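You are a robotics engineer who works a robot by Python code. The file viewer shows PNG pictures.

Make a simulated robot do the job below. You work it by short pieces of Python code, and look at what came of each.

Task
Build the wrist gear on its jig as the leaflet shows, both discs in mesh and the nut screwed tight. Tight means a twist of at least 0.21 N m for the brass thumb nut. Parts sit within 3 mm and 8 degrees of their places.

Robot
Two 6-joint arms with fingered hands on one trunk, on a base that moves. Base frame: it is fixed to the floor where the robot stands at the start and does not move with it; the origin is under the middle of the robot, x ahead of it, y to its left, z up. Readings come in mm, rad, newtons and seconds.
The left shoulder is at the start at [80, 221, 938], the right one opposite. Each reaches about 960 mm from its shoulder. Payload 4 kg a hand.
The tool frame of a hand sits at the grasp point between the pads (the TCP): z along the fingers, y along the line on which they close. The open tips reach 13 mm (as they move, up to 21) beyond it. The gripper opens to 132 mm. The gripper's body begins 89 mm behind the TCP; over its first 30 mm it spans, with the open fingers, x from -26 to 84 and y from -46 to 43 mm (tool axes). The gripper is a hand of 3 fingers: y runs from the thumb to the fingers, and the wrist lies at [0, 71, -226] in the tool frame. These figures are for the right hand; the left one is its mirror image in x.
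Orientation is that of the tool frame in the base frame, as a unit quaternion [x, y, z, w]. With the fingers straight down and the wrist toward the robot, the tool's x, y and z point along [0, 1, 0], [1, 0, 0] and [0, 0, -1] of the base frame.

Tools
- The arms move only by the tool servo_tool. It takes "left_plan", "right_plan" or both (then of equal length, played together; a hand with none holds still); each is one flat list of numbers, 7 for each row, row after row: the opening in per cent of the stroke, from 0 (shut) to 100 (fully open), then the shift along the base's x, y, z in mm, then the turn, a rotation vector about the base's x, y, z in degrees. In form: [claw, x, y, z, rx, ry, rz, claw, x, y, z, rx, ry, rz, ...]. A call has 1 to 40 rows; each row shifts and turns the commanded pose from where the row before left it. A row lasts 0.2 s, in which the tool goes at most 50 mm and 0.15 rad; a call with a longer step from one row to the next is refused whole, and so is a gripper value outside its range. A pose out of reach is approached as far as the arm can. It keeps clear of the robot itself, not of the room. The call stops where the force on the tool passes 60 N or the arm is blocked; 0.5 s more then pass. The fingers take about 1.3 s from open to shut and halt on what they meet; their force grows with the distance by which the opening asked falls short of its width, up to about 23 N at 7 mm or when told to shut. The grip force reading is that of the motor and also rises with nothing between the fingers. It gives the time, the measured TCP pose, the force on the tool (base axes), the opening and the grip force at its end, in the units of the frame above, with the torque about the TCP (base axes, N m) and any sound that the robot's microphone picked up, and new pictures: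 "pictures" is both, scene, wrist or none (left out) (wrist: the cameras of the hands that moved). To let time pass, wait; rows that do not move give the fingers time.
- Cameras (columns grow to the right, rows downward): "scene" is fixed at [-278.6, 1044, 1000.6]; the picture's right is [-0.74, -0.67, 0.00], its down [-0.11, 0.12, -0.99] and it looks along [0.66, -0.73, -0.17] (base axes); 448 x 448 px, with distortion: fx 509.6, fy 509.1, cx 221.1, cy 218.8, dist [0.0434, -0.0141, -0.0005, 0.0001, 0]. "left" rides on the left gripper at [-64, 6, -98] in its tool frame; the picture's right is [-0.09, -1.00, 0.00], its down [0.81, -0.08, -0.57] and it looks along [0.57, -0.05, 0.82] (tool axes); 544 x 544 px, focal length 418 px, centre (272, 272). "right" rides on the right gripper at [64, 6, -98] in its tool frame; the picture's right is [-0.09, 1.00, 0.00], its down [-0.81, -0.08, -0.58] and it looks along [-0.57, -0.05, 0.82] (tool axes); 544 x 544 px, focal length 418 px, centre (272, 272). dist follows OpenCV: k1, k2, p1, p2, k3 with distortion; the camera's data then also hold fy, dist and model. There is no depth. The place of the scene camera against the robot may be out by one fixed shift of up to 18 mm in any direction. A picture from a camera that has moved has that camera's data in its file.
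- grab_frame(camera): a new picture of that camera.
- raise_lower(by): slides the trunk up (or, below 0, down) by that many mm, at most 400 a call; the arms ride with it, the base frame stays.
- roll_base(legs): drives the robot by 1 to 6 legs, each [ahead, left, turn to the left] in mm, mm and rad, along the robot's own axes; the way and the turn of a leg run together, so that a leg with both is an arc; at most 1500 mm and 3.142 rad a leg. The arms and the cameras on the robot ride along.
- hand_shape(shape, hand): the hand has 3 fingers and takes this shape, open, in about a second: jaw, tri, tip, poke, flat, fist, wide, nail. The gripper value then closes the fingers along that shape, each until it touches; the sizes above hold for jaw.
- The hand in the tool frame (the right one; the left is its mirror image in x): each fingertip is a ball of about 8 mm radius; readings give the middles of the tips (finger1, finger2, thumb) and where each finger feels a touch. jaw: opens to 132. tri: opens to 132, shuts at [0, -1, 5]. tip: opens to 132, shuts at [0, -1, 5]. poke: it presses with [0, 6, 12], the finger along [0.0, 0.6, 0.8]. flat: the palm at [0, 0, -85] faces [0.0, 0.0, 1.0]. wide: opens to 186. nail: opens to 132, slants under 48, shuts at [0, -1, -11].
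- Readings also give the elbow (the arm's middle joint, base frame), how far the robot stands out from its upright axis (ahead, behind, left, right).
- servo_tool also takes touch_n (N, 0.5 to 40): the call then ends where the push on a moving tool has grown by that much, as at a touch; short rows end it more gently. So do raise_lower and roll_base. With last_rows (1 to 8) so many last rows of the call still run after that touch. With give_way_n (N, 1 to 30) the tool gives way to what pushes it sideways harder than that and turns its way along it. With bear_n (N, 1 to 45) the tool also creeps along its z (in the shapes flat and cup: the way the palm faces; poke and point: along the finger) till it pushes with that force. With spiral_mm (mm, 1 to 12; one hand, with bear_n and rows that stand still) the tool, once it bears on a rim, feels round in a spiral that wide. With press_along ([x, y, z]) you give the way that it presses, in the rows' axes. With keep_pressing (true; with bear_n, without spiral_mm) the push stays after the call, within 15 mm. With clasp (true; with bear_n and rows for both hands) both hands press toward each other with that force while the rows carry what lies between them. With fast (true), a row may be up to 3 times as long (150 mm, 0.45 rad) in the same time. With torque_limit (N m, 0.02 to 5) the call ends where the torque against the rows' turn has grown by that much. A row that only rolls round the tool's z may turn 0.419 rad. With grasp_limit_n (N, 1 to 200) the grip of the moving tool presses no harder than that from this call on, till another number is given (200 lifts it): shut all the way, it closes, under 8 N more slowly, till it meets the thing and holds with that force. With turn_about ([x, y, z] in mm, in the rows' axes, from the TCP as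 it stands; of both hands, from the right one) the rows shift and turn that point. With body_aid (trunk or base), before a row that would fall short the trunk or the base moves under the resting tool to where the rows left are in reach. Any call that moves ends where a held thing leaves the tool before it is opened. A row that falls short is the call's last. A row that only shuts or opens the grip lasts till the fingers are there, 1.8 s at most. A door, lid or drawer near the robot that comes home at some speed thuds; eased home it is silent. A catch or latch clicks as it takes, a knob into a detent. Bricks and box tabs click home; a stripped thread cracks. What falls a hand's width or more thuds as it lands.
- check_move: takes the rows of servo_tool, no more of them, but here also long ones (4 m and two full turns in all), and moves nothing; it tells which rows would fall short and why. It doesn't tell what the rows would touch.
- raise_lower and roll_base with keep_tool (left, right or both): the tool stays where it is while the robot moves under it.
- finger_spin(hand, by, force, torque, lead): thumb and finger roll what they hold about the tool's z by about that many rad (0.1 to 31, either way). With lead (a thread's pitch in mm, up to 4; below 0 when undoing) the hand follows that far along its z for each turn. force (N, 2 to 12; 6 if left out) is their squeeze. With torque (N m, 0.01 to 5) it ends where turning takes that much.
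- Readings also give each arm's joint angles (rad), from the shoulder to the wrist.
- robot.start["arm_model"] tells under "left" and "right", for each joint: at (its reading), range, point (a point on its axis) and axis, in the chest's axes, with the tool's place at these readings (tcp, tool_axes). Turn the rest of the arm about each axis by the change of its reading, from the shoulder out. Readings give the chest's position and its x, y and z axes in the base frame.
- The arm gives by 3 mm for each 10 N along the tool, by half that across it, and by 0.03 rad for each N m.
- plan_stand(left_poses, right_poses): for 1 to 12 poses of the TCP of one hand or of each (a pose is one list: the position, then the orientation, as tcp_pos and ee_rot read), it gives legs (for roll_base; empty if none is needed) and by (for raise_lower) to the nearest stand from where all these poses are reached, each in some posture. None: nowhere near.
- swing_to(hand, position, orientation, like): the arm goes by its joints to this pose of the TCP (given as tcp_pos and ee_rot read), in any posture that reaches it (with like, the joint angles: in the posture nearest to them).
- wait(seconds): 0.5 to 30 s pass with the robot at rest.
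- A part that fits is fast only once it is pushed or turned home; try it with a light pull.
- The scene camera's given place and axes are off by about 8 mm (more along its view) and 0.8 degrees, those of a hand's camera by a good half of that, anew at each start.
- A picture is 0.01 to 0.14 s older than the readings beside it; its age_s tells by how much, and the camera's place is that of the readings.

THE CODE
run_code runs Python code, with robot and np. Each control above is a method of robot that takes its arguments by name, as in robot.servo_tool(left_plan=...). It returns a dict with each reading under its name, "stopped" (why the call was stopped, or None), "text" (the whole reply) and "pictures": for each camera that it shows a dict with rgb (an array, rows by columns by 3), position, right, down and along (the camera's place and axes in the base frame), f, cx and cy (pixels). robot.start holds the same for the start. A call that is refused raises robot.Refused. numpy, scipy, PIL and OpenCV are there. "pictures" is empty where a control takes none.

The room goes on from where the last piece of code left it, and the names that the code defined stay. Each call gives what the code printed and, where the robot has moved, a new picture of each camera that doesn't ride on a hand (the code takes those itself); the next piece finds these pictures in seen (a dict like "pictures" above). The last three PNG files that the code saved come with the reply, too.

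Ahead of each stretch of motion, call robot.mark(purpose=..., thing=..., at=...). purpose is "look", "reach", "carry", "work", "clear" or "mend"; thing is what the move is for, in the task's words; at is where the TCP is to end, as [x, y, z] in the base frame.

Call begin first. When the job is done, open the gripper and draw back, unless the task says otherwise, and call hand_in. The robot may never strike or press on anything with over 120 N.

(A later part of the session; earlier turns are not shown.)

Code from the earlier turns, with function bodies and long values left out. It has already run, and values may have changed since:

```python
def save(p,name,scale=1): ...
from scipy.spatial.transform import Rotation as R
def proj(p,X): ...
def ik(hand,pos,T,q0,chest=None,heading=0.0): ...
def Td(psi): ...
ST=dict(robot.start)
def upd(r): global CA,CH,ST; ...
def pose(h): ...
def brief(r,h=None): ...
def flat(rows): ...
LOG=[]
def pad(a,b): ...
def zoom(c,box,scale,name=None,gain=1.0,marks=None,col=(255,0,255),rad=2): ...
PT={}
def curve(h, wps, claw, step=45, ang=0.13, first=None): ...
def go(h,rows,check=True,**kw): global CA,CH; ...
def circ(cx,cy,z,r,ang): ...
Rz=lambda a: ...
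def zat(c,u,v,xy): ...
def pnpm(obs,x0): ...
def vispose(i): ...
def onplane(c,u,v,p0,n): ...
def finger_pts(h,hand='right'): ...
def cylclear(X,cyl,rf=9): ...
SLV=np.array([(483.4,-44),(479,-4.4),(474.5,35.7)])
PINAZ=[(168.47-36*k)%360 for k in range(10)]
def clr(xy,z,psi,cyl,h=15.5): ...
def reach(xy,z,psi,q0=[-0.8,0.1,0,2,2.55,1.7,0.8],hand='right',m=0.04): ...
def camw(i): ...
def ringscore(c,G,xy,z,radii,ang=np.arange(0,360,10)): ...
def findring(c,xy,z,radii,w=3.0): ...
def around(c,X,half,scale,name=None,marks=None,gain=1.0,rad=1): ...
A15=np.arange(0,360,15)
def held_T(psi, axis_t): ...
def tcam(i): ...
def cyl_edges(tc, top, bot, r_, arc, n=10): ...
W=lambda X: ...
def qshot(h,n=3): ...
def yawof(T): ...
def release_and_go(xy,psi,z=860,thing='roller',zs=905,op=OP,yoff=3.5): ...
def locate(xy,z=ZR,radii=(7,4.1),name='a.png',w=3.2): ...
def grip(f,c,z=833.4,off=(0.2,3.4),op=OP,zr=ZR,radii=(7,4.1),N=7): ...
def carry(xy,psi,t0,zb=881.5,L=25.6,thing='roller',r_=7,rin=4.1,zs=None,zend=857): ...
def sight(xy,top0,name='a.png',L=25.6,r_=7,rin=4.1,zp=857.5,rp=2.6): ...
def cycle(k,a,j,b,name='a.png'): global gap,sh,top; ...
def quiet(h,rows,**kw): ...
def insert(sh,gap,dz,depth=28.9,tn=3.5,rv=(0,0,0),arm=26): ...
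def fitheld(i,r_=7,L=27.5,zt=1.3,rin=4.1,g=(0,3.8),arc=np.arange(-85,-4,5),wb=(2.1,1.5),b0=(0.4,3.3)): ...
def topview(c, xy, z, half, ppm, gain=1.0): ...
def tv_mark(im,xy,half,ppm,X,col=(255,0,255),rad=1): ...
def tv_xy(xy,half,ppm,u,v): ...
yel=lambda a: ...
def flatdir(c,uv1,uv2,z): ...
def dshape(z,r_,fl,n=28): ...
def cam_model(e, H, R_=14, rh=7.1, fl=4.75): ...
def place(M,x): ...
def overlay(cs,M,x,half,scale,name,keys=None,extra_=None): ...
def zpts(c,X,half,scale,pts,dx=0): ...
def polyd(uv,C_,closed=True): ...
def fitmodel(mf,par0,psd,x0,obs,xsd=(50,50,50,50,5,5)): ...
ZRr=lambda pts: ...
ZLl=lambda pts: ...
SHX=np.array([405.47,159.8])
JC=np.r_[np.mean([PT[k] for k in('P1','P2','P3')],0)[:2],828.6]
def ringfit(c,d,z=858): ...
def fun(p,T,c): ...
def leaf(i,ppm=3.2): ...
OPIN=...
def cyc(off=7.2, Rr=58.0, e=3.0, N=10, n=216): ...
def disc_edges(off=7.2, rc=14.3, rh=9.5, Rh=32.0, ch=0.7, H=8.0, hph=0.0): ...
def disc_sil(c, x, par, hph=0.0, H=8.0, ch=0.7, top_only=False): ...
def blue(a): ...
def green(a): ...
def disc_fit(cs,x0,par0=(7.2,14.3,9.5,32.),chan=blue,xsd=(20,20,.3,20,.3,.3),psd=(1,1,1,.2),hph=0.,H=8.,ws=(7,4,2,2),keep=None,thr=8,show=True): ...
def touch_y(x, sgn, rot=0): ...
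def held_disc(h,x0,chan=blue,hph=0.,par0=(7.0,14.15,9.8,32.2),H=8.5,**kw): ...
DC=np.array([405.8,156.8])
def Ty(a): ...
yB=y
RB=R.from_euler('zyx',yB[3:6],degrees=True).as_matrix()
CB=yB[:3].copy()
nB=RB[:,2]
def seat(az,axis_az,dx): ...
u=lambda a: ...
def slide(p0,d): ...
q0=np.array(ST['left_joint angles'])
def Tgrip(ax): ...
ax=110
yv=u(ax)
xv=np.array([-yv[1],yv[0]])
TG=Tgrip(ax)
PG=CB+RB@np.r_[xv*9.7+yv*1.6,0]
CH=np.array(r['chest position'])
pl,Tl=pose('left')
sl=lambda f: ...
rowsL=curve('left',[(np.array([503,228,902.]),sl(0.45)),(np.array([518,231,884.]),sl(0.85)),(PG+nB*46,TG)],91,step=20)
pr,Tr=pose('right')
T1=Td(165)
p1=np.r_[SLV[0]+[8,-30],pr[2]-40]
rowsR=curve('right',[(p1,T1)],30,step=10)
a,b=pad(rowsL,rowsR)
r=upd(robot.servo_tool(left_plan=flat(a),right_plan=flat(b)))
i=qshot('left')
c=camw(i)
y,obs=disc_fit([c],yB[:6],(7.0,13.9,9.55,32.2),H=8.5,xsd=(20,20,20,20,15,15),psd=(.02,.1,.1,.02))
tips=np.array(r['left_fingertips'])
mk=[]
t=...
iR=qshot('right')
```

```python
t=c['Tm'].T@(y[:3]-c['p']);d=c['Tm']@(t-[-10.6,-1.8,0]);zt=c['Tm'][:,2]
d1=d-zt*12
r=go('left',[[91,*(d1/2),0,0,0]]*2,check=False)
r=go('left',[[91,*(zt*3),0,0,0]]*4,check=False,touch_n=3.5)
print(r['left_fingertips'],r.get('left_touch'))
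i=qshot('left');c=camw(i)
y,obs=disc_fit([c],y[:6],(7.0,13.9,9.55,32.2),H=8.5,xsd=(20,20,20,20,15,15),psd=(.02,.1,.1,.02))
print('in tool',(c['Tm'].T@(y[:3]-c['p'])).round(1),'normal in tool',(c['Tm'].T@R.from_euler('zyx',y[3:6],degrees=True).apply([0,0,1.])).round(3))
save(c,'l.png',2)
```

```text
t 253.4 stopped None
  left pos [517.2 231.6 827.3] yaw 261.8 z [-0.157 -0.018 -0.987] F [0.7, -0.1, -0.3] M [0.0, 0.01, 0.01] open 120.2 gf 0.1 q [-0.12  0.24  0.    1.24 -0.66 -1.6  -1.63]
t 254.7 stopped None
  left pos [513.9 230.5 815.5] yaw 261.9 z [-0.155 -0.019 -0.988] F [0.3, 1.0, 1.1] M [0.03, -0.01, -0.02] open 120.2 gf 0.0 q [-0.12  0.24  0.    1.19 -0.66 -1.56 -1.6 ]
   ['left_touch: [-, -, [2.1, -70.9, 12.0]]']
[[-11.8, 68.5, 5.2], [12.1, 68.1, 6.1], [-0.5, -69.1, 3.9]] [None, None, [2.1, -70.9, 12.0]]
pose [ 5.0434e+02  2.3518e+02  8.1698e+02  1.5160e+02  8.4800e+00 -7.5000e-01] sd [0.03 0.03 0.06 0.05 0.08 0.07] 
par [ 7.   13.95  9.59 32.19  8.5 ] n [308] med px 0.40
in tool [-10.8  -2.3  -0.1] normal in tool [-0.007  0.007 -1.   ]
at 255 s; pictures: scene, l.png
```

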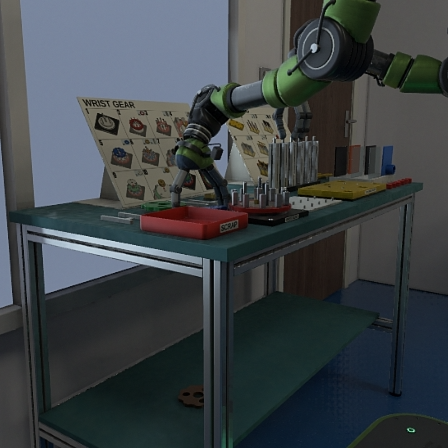

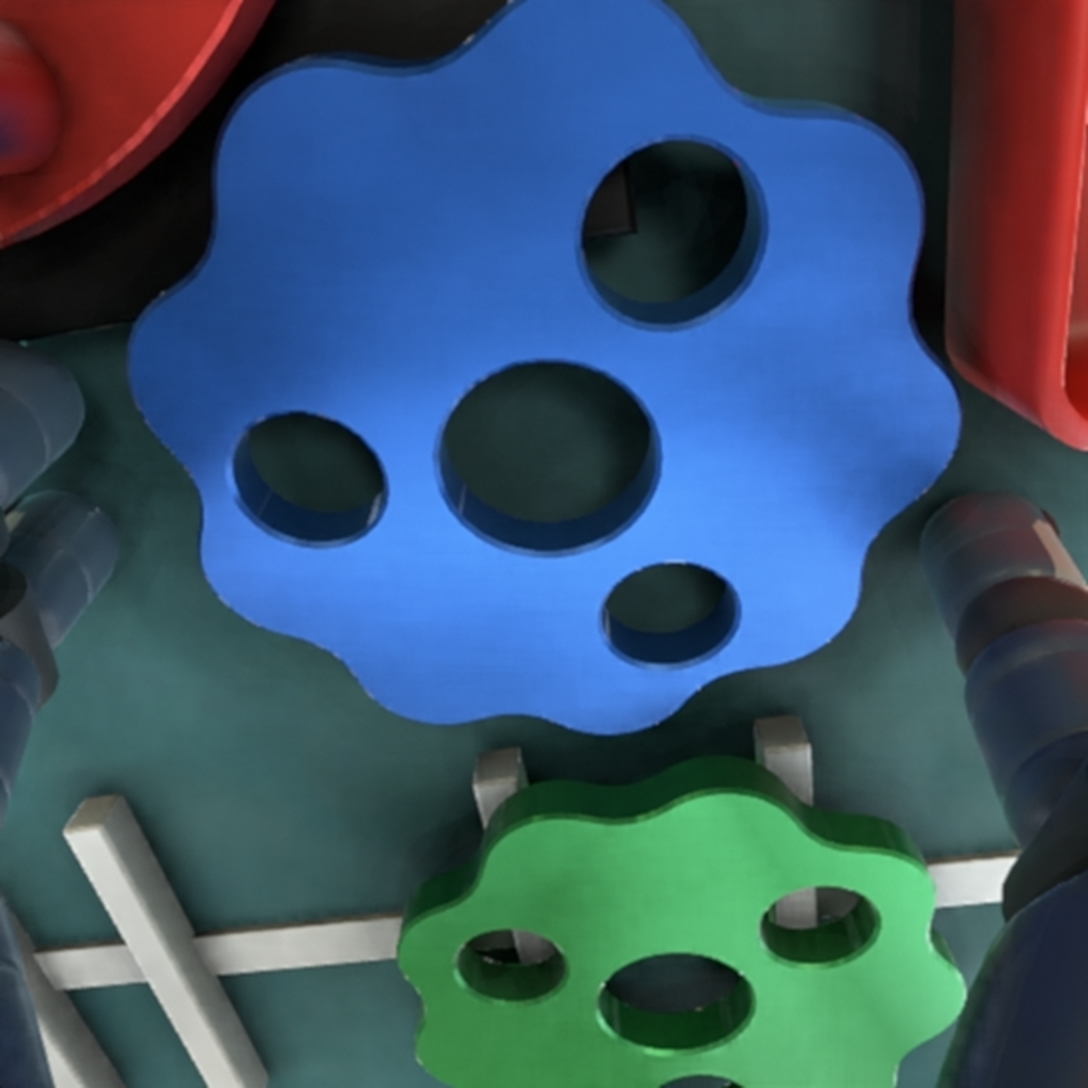

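```python
r=go('left',[[0,0,0,0,0,0,0]],check=False,grasp_limit_n=7)
print(r['left_fingertips'],r.get('left_touch'))
def disc_tool(h,x0,chan=blue,hph=0.,n=3,**kw):
    # pose of the held disc, from a guess (centre in tool, yaw offset)
    i=qshot(h,n);c=camw(i);Rm=c['Tm']@np.diag([1,-1,-1.])@Rz(x0[3]-90)
    x=np.r_[c['p']+c['Tm']@x0[:3],R.from_matrix(Rm).as_euler('zyx',degrees=True)]
    y,obs=disc_fit([c],x,(7.0,13.95,9.6,32.2),chan=chan,hph=hph,H=8.5,xsd=(20,20,20,20,10,10),psd=(.02,.1,.1,.02),show=False,**kw)
    Rd=R.from_euler('zyx',y[3:6],degrees=True).as_matrix();t=c['Tm'].T@(y[:3]-c['p']);Rt=c['Tm'].T@Rd
    yo=R.from_matrix(np.diag([1,-1,-1.])@Rt).as_euler('zyx',degrees=True)[0]+90;yo=(yo+180)%360-180
    print('shot',i,'n',obs[0][1].sum(),'in tool',t.round(2),'yaw off %.2f'%yo,'normal in tool',Rt[:,2].round(3),'| world',y[:6].round(2));return i,y,np.r_[t,yo],Rt
i,y,tB,Rt=disc_tool('left',np.array([-10.5,-2,0,-110.]))
robot.mark(purpose='carry',thing='blue disc',at=[415,156,865])
r=go('left',[[0,0.5,-0.7,8,0,0,0]]*3,check=False)
print(r.get('left_touch'))
i,y,tB,Rt=disc_tool('left',tB);i,y,tB,Rt=disc_tool('left',tB);save(LOG[i],'l.png',2)
```

```text
t 256.6 stopped None
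  left pos [513.9 230.7 815.8] yaw 261.8 z [-0.155 -0.015 -0.988] F [-0.4, 1.1, 3.0] M [0.23, -0.05, 0.04] open 93.2 gf 7.1 q [-0.12  0.24  0.    1.19 -0.67 -1.57 -1.6 ]
   ['left_mean force: [0.32, 0.17, 1.82]', 'left_touch: [[-14.2, 48.8, 4.7], [9.9, 45.7, 5.2], [2.3, -55.7, 8.7]]', 'right_mean force: [-0.06, 0.18, 0.0]']
[[-11.7, 55.9, 5.2], [11.7, 51.9, 5.3], [0.0, -55.0, 3.7]] [[-14.2, 48.8, 4.7], [9.9, 45.7, 5.2], [2.3, -55.7, 8.7]]
shot 106 n 306 in tool [-10.82  -2.01   0.14] yaw off -110.43 normal in tool [-0.007  0.001 -1.   ] | world [504.12 234.4  817.23 151.22   8.47  -0.82]
t 257.9 stopped None
  left pos [515.6 228.6 839.2] yaw 261.5 z [-0.157 -0.016 -0.987] F [-0.5, 0.1, -0.8] M [-0.01, -0.04, -0.03] open 93.5 gf 7.0 q [-0.13  0.23  0.    1.28 -0.66 -1.63 -1.64]
   ['left_touch: [[-13.1, 48.7, 6.3], [10.1, 46.3, 5.8], [-0.1, -49.0, 3.7]]']
[[-13.1, 48.7, 6.3], [10.1, 46.3, 5.8], [-0.1, -49.0, 3.7]]
shot 107 n 308 in tool [-11.41  -2.19   1.28] yaw off -111.04 normal in tool [-0.064 -0.002 -0.998] | world [504.69 232.83 839.45 150.57   5.31  -1.65]
shot 108 n 304 in tool [-11.24  -2.16   1.54] yaw off -110.92 normal in tool [-0.063 -0.001 -0.998] | world [504.82 232.76 839.17 150.68   5.38  -1.57]
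at 258 s; pictures: scene, l.png
```

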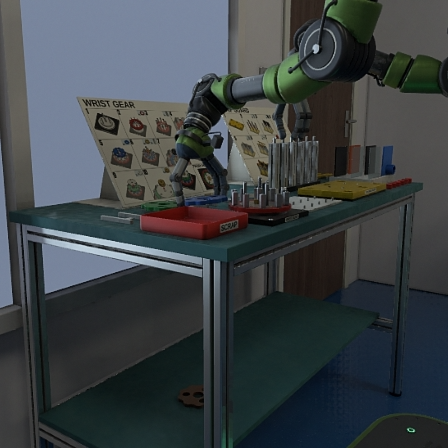

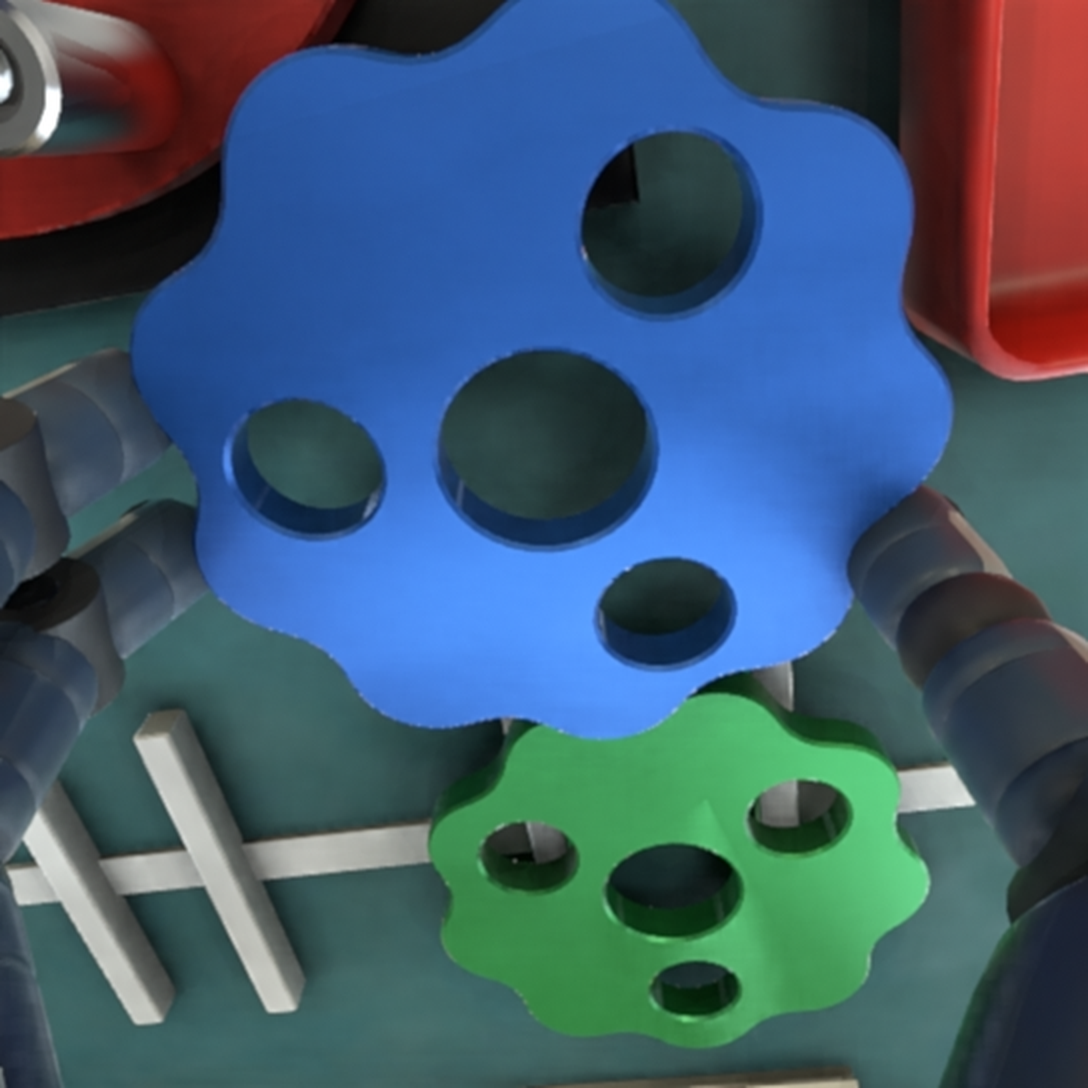

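```python
r=upd(robot.wait(seconds=1.0));print(r['time'],r.get('left_touch'),r.get('left_mean force'))
i,y,tB,Rt=disc_tool('left',tB);print(ST['time'])
```

```text
258.9 [[-13.0, 48.7, 6.2], [9.6, 46.0, 6.3], [-0.5, -48.7, 3.3]] [-0.07, 0.18, -1.2]
shot 109 n 314 in tool [-11.41  -2.21   1.24] yaw off -111.03 normal in tool [-0.063 -0.002 -0.998] | world [504.48 232.9  839.54 150.59   5.39  -1.67]
258.9
at 259 s; pictures: scene
```

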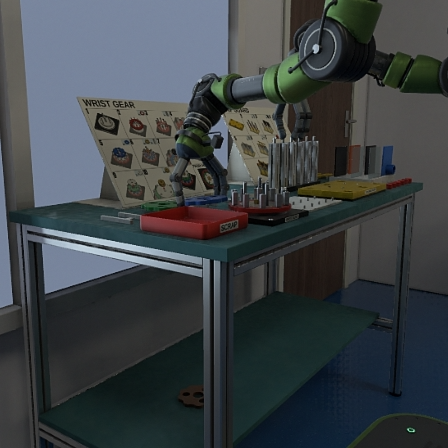

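```python
def disc_target(xy,ztop,az,tB,Rt):
    T=Rz(az)@Rt.T;return np.r_[xy,ztop]-T@tB[:3],T
pj,TJ=disc_target(DC,902,157.85,tB,Rt);print(pj,yawof(TJ),TJ[:,2])
pl,Tl=pose('left');sl=lambda f:R.from_rotvec(f*R.from_matrix(TJ@Tl.T).as_rotvec()).as_matrix()@Tl
rows=curve('left',[(np.array([515,227,868.]),sl(0.3)),(np.array([498,214,895.]),sl(0.7)),(np.array([460,187,904.]),sl(0.95)),(pj,TJ)],0,step=14)
t=robot.check_move(left_plan=flat(rows))['text'];print(t,len(rows));assert t.startswith('every')
r=go('left',rows[:3],check=False,grasp_limit_n=12);print(r.get('left_touch'))
i,y,tB2,Rt2=disc_tool('left',tB)
```

```text
[417.22302711 154.35784999 902.51547252] 268.8683487257131 [-0.06298677  0.00348874 -0.99800826]
every row is in reach
left fingertips at the last pose, as now bent (base frame): [[404.0, 100.0, 897.0], [428.0, 103.0, 896.0], [418.0, 211.0, 899.0]] 12
t 260.1 stopped None
  left pos [511.7 223.  879.1] yaw 264.9 z [-0.112 -0.007 -0.994] F [0.2, -0.2, -1.2] M [-0.01, 0.0, 0.01] open 90.8 gf 12.4 q [-0.15  0.19  0.    1.45 -0.69 -1.74 -1.64]
   ['left_touch: [[-13.3, 50.1, 4.3], [10.4, 46.9, 4.4], [-0.5, -47.6, 3.8]]']
[[-13.3, 50.1, 4.3], [10.4, 46.9, 4.4], [-0.5, -47.6, 3.8]]
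shot 110 n 294 in tool [-11.36  -1.49   1.01] yaw off -111.26 normal in tool [-0.059  0.003 -0.998] | world [ 5.0054e+02  2.2580e+02  8.8033e+02  1.5364e+02  3.0300e+00 -5.7000e-01]
at 260 s; pictures: scene
```

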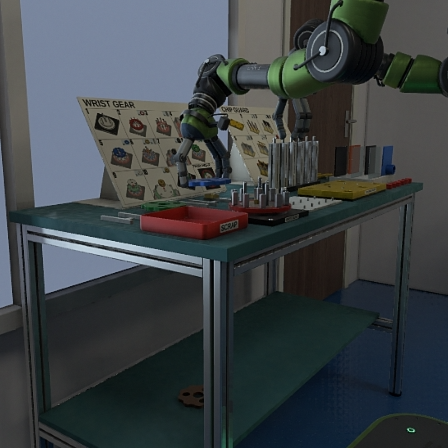

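```python
tB,Rt=tB2,Rt2
pj,TJ=disc_target(DC,902,157.85,tB,Rt)
pl,Tl=pose('left');sl=lambda f:R.from_rotvec(f*R.from_matrix(TJ@Tl.T).as_rotvec()).as_matrix()@Tl
rows=curve('left',[(np.array([495,211,896.]),sl(0.5)),(np.array([460,187,904.]),sl(0.9)),(pj,TJ)],0,step=15)
r=go('left',rows);print(r.get('left_touch'))
i,y,tB,Rt=disc_tool('left',tB);iR=qshot('right');save(LOG[i],'l.png',2);zoom(LOG[iR],(330,290,544,504),5,'r.png')
```

```text
t 262.4 stopped None
  left pos [417.6 156.2 903.4] yaw 268.9 z [-0.06  -0.001 -0.998] F [-0.4, -0.4, -1.1] M [0.0, -0.03, -0.01] open 90.5 gf 12.1 q [-0.37 -0.02  0.    1.77 -0.69 -1.98 -1.44]
   ['left_touch: [[-13.9, 49.3, 4.6], [10.3, 47.1, 5.1], [-0.4, -47.5, 4.0]]']
[[-13.9, 49.3, 4.6], [10.3, 47.1, 5.1], [-0.4, -47.5, 4.0]]
shot 111 n 296 in tool [-11.2   -1.52   1.58] yaw off -111.23 normal in tool [-0.061  0.005 -0.998] | world [ 4.0656e+02  1.5810e+02  9.0197e+02  1.5765e+02 -6.0000e-02  1.4000e-01]
at 262 s; pictures: scene, l.png, r.png
```

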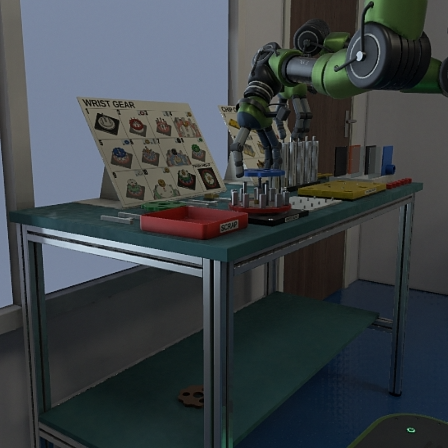

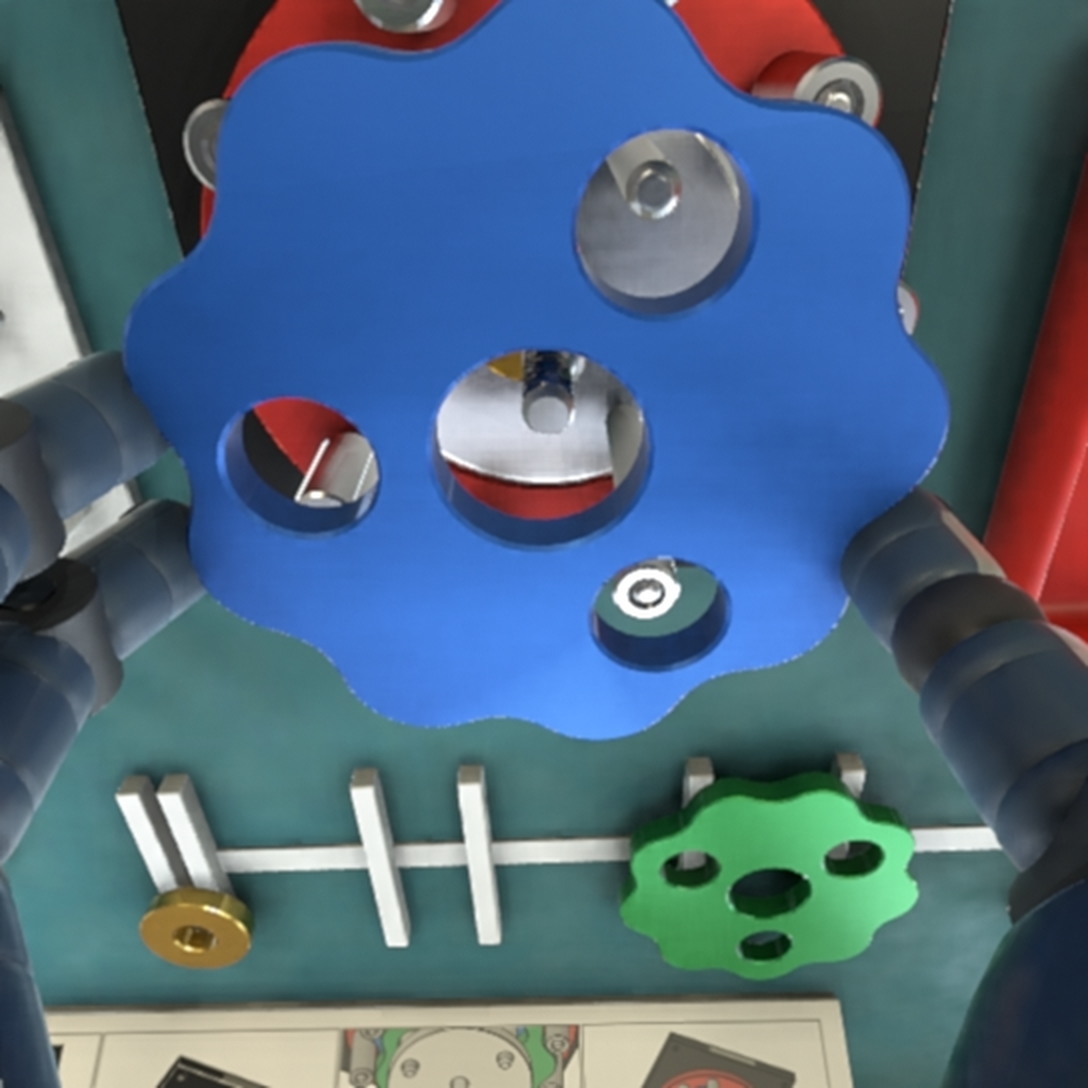

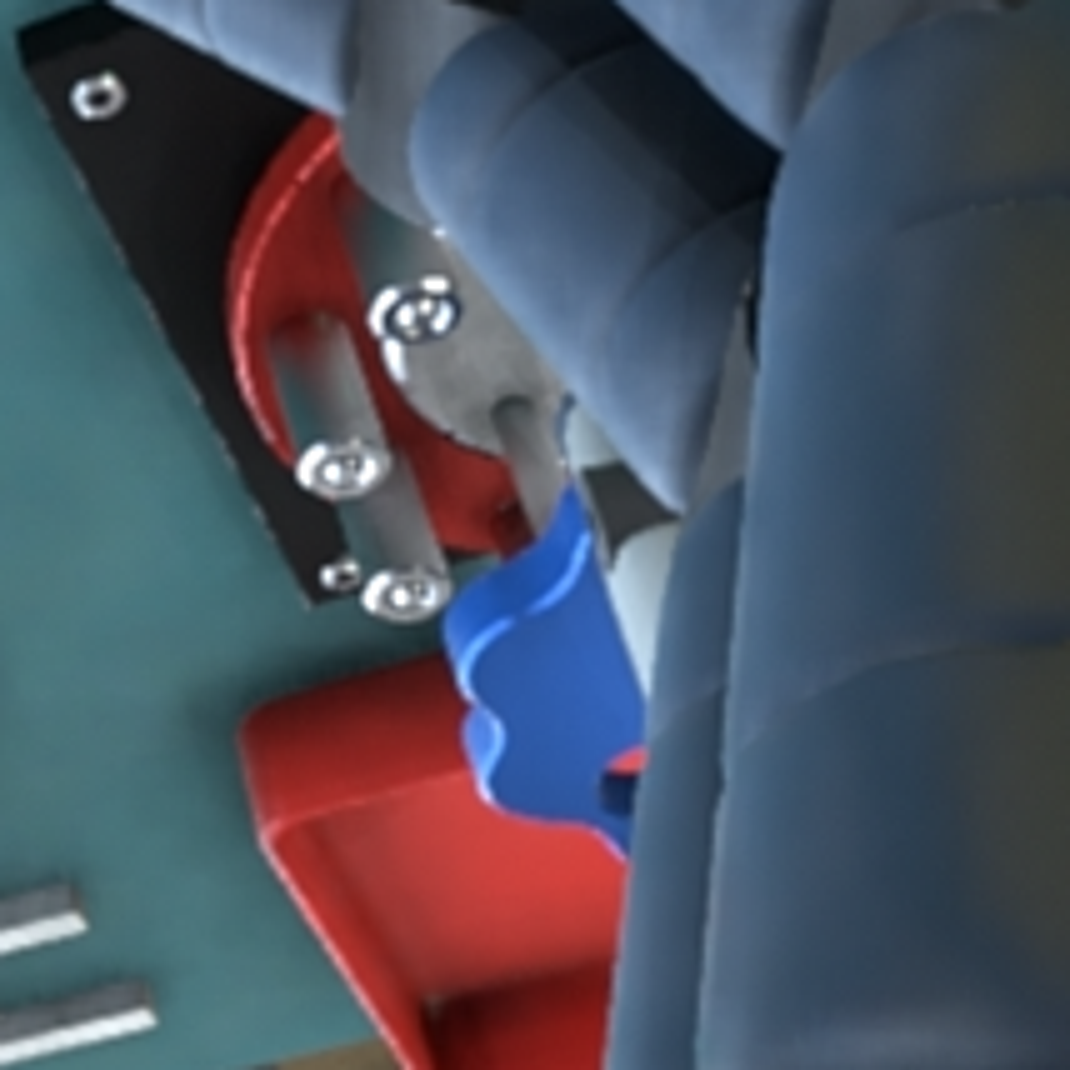

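```python
def jig_marks(dyaw=1.4,jc=JC):
    mk=[circ(*SHX,887.9,2.8,A15)]
    for k in ('P1','P2','P3'): mk.append(circ(*PT[k][:2],876.4,2.2,A15))
    for a in (PINAZ.values() if isinstance(PINAZ,dict) else PINAZ):
        p=np.array(jc[:2])+58.1*u(a+dyaw);mk.append(circ(*p,855.6,6.3,A15));mk.append(circ(*p,858,1.8,A15[::3]))
    return np.concatenate(mk)
print(PINAZ)
c=camw(i);zoom(c,(60,0,500,360),3,'a.png',1.0,proj(c,jig_marks()),rad=1)
cR=camw(iR);zoom(cR,(370,320,470,440),9,'b.png',1.0,proj(cR,jig_marks()),rad=1)
for nm,xy_,z,rr in [('SH',SHX,887.9,(2.8,4)),('P2',PT['P2'][:2],876.4,(2.2,3))]:
    f,s=findring(c,xy_,z,rr[:1],w=2.4);print(nm,(f-xy_).round(2),s)
```

```text
[168.47, 132.47, 96.47, 60.47, 24.47, 348.47, 312.47, 276.47, 240.47, 204.47]
SH [ 1.1 -0.6] 9.674575
P2 [ 0.4 -0.1] 10.129874
at 262 s; pictures: a.png, b.png
```

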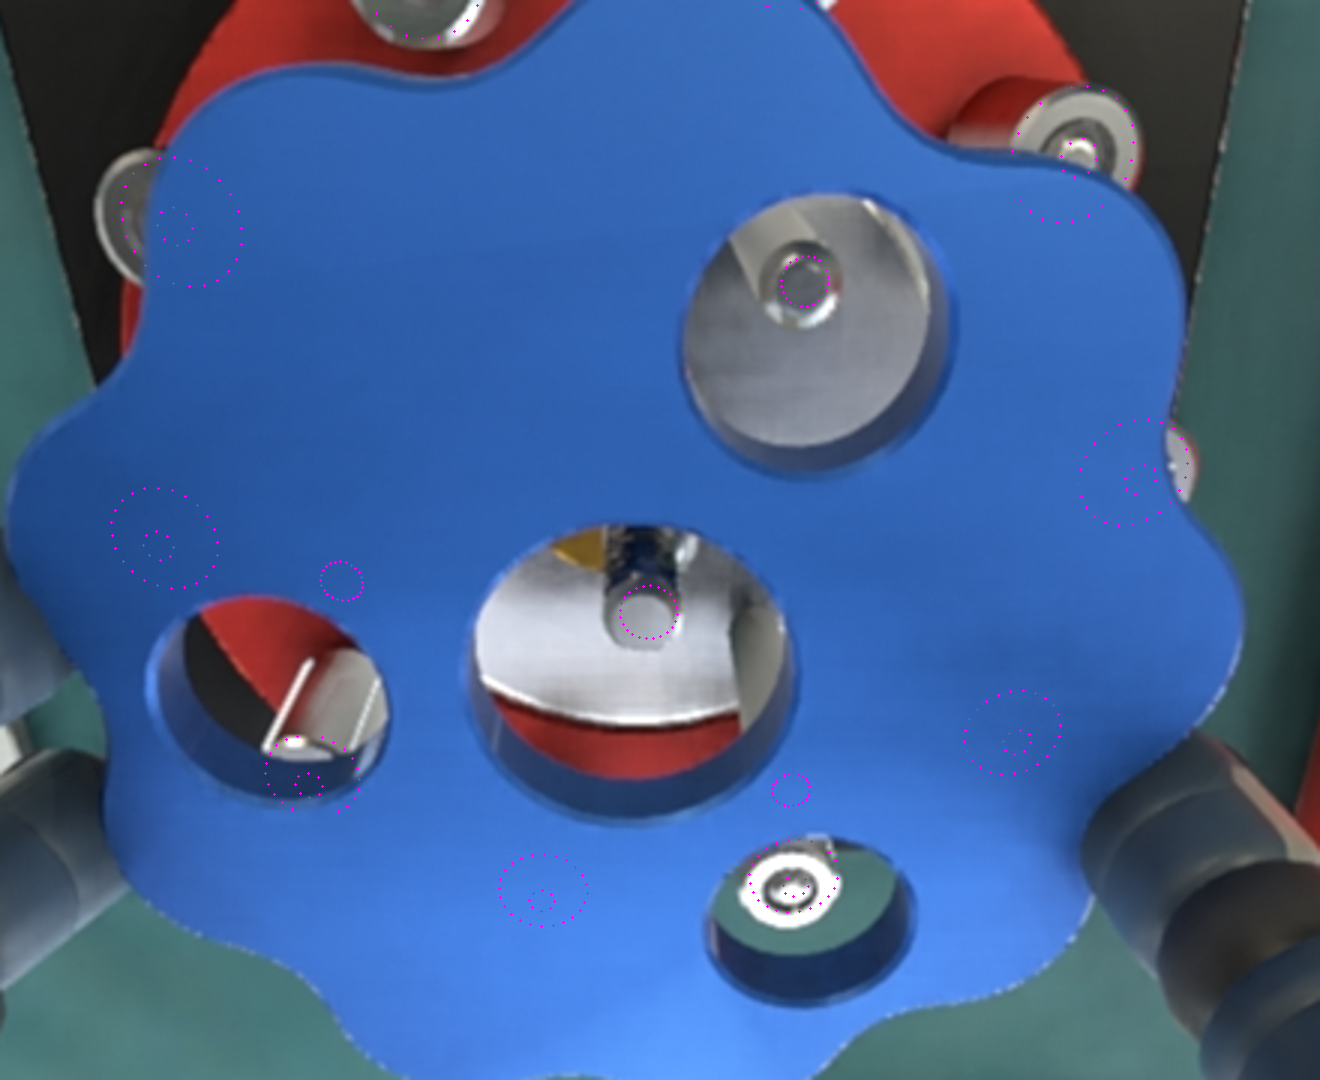

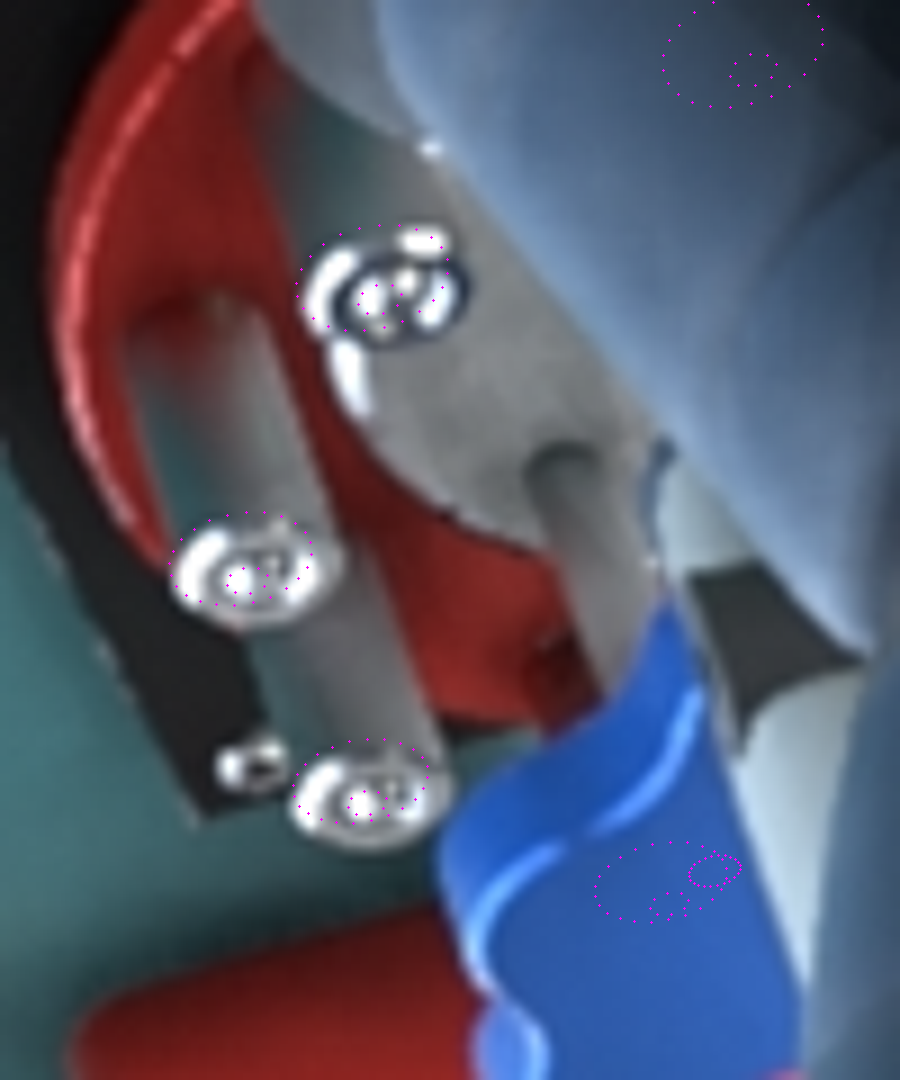

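```python
r=go('left',[[0,0,-1.65,-5,0,0,0.2],[0,0,0,-8,0,0,0]]+[[0,0,0,-5,0,0,0]]*3,check=False,touch_n=4);print(r.get('left_touch'))
i,y,tB,Rt=disc_tool('left',tB);c=camw(i);zoom(c,(20,0,520,420),2.6,'a.png',1.0,proj(c,jig_marks()),rad=1)
iR=qshot('right');cR=camw(iR);P_,_,_=disc_sil(cR,y[:6],y[6:10],0,y[10]);zoom(cR,(370,320,480,450),8,'b.png',1.0,np.r_[proj(cR,jig_marks()),proj(cR,P_[:216])],rad=1)
```

```text
t 264.0 stopped None
  left pos [416.8 153.9 873.4] yaw 269.5 z [-0.06  -0.002 -0.998] F [-0.4, 0.5, -1.4] M [0.03, 0.0, 0.01] open 90.5 gf 11.8 q [-0.37 -0.02  0.    1.69 -0.67 -1.92 -1.38]
   ['left_touch: [[-14.4, 49.6, 5.2], [9.9, 46.7, 6.0], [0.3, -47.6, 3.8]]']
[[-14.4, 49.6, 5.2], [9.9, 46.7, 6.0], [0.3, -47.6, 3.8]]
shot 113 n 257 in tool [-11.26  -1.52   1.59] yaw off -111.32 normal in tool [-0.063  0.002 -0.998] | world [ 4.0596e+02  1.5625e+02  8.7266e+02  1.5820e+02 -1.4000e-01 -6.0000e-02]
at 264 s; pictures: scene, a.png, b.png
```

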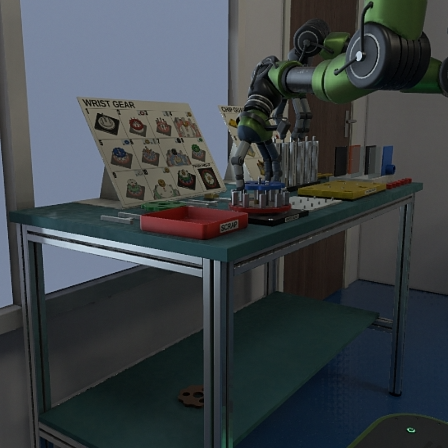

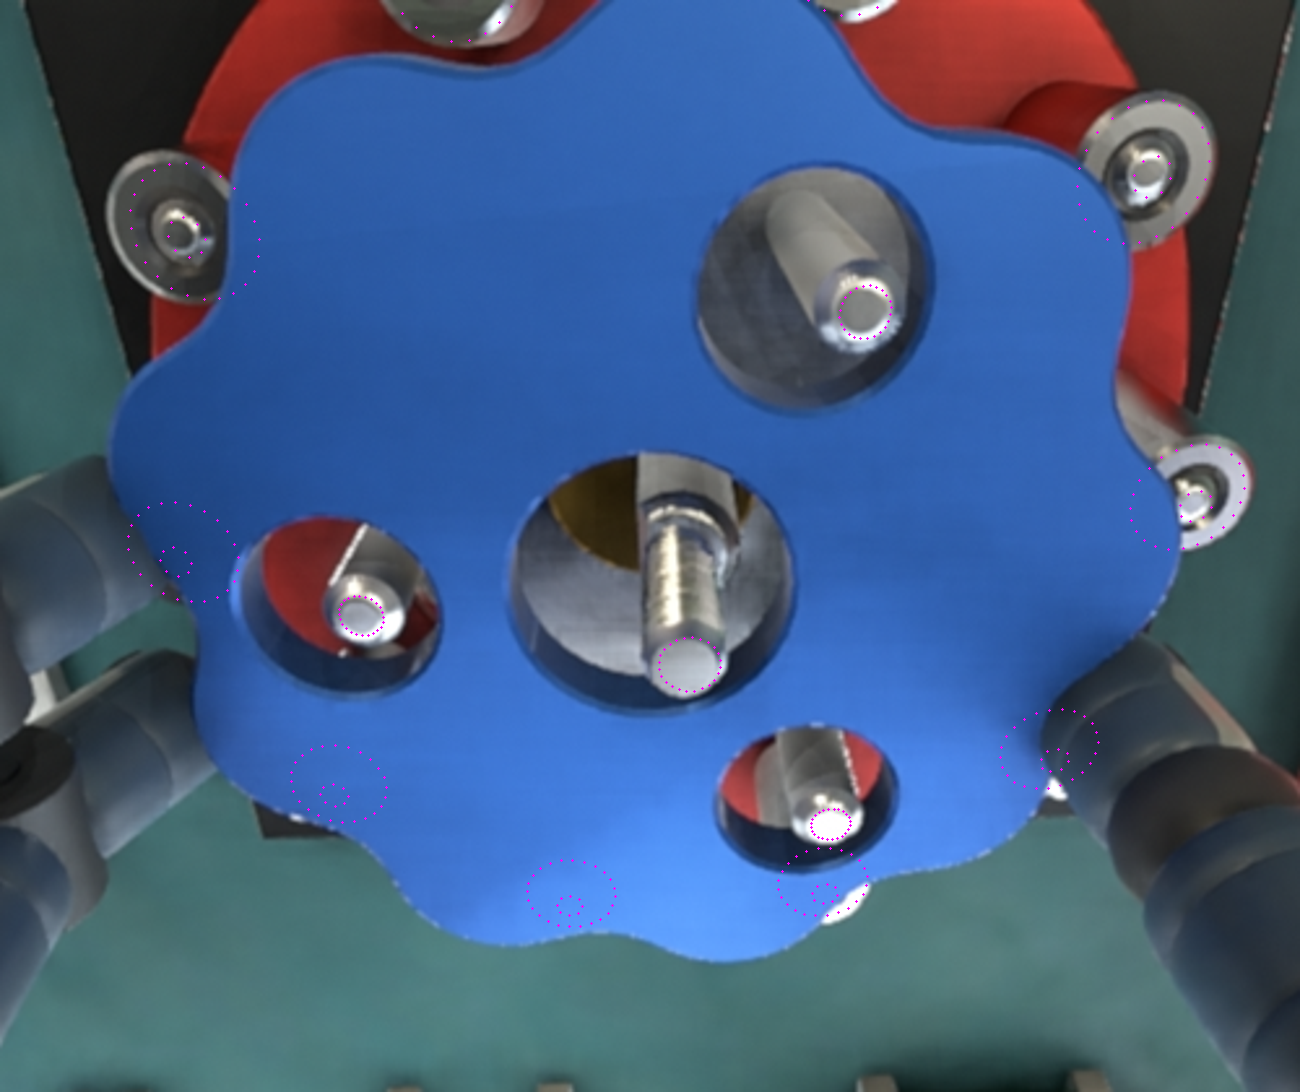

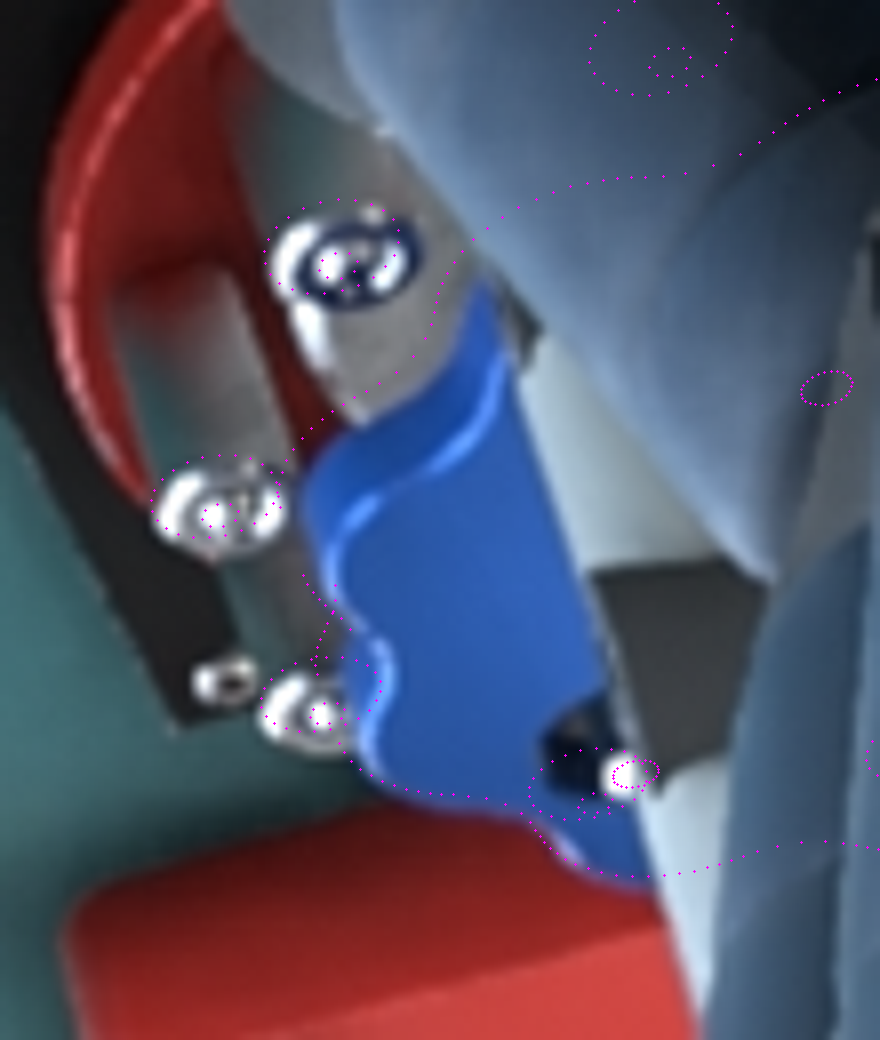

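```python
c=camw(113);E=[]
for nm,xy_,z,rr in [('SH',SHX,887.9,(2.9,)),('P1',PT['P1'][:2],876.4,(2.2,)),('P2',PT['P2'][:2],876.4,(2.2,)),('P3',PT['P3'][:2],876.4,(2.2,))]:
    f,s=findring(c,xy_,z,rr,w=1.2);print(nm,(f-xy_).round(2),round(s,1));E.append(f-xy_)
for k in (1,2,8):
    p=JC[:2]+58.1*u(PINAZ[k]+1.4);f,s=findring(c,p,858,(1.7,),w=1.5);d=f-JC[:2];print('pin',k,(f-p).round(2),'az off %.2f'%((np.degrees(np.arctan2(d[1],d[0]))-PINAZ[k]+180)%360-180),round(np.hypot(*d),2))
    best=max([(findring(c,p,z,(6.6,4.2),w=1.5)[1],z,tuple((findring(c,p,z,(6.6,4.2),w=1.5)[0]-p).round(2))) for z in (857,858,859,860)]);print('   roller',best)
ys=[disc_tool('left',tB)[1] for k in range(2)];print(np.mean(ys,0)[:6].round(2))
```

```text
SH [ 0.5 -0.4] 14.1
P1 [ 0.6 -0.3] 12.6
P2 [-0.5 -0.2] 14.5
P3 [ 0.9 -0.4] 13.4
pin 1 [-0.6 -0.9] az off 2.45 57.88
   roller (np.float32(21.969574), 857, (np.float64(0.1), np.float64(-0.3)))
pin 2 [ 0.1 -0.3] az off 1.34 57.79
   roller (np.float32(20.925694), 857, (np.float64(-0.4), np.float64(-0.3)))
pin 8 [-0.7 -0.5] az off 1.03 58.87
   roller (np.float32(16.483765), 860, (np.float64(1.0), np.float64(-1.9)))
shot 115 n 267 in tool [-11.16  -1.6    1.64] yaw off -111.46 normal in tool [-0.063 -0.    -0.998] | world [ 4.0604e+02  1.5631e+02  8.7260e+02  1.5807e+02 -1.0000e-01 -2.0000e-01]
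shot 116 n 265 in tool [-11.22  -1.61   1.55] yaw off -111.33 normal in tool [-0.064  0.002 -0.998] | world [ 4.0598e+02  1.5631e+02  8.7268e+02  1.5819e+02 -1.7000e-01 -9.0000e-02]
[ 4.0601e+02  1.5631e+02  8.7264e+02  1.5813e+02 -1.4000e-01 -1.4000e-01]
at 264 s; pictures: none, as the robot has not moved
```

```python
r=go('left',[[0,0.15,0.2,-1.6,0,0,-0.15]],check=False);print(r.get('left_touch'))
i,y,tB,Rt=disc_tool('left',tB)
robot.mark(purpose='clear',thing='blue disc',at=[417,154,872])
r=go('left',[[80,0,0,0,0,0,0]],check=False);print(r['text'][-300:])
i=qshot('left');c=camw(i);save(c,'l.png',2);iR=qshot('right');zoom(LOG[iR],(330,290,544,504),5,'r.png')
```

```text
t 264.4 stopped None
  left pos [417.2 155.3 873.5] yaw 269.5 z [-0.06  -0.002 -0.998] F [-0.5, -0.7, -1.3] M [-0.02, -0.05, 0.0] open 90.5 gf 12.2 q [-0.37 -0.02  0.    1.69 -0.67 -1.92 -1.38]
   ['left_touch: [[-14.4, 49.5, 5.0], [10.3, 47.6, 5.5], [-0.3, -47.7, 3.7]]']
[[-14.4, 49.5, 5.0], [10.3, 47.6, 5.5], [-0.3, -47.7, 3.7]]
shot 117 n 260 in tool [-11.22  -1.56   1.56] yaw off -111.28 normal in tool [-0.063  0.005 -0.998] | world [ 4.0635e+02  1.5694e+02  8.7208e+02  1.5818e+02 -1.9000e-01  7.0000e-02]
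t 265.5 stopped None
  left pos [417.9 155.6 873.4] yaw 269.5 z [-0.06  -0.002 -0.998] F [0.1, -0.3, 0.2] M [-0.01, 0.02, 0.0] open 104.7 gf 0.0 q [-0.37 -0.02  0.    1.68 -0.67 -1.92 -1.38]
   ['left_mean force: [-0.02, -0.08, -0.5]', 'right_mean force: [0.19, -0.02, -0.01]']
t joints allow a turn about the tool's z of: [1.571, -0.175]
trunk travel left (down, up): [-734.0, 106.0]
robot x, y, heading: [0.5, 0.2, 0.001]
stands out: [557.0, 290.0, 314.0, 317.0]
chest position: [3.3, -0.6, 1482.2]
chest axes: [[1.0, 0.0, -0.0018], [0.0, 1.0, -0.0001], [0.0018, 0.0001, 1.0]]
at 266 s; pictures: scene, l.png, r.png
```

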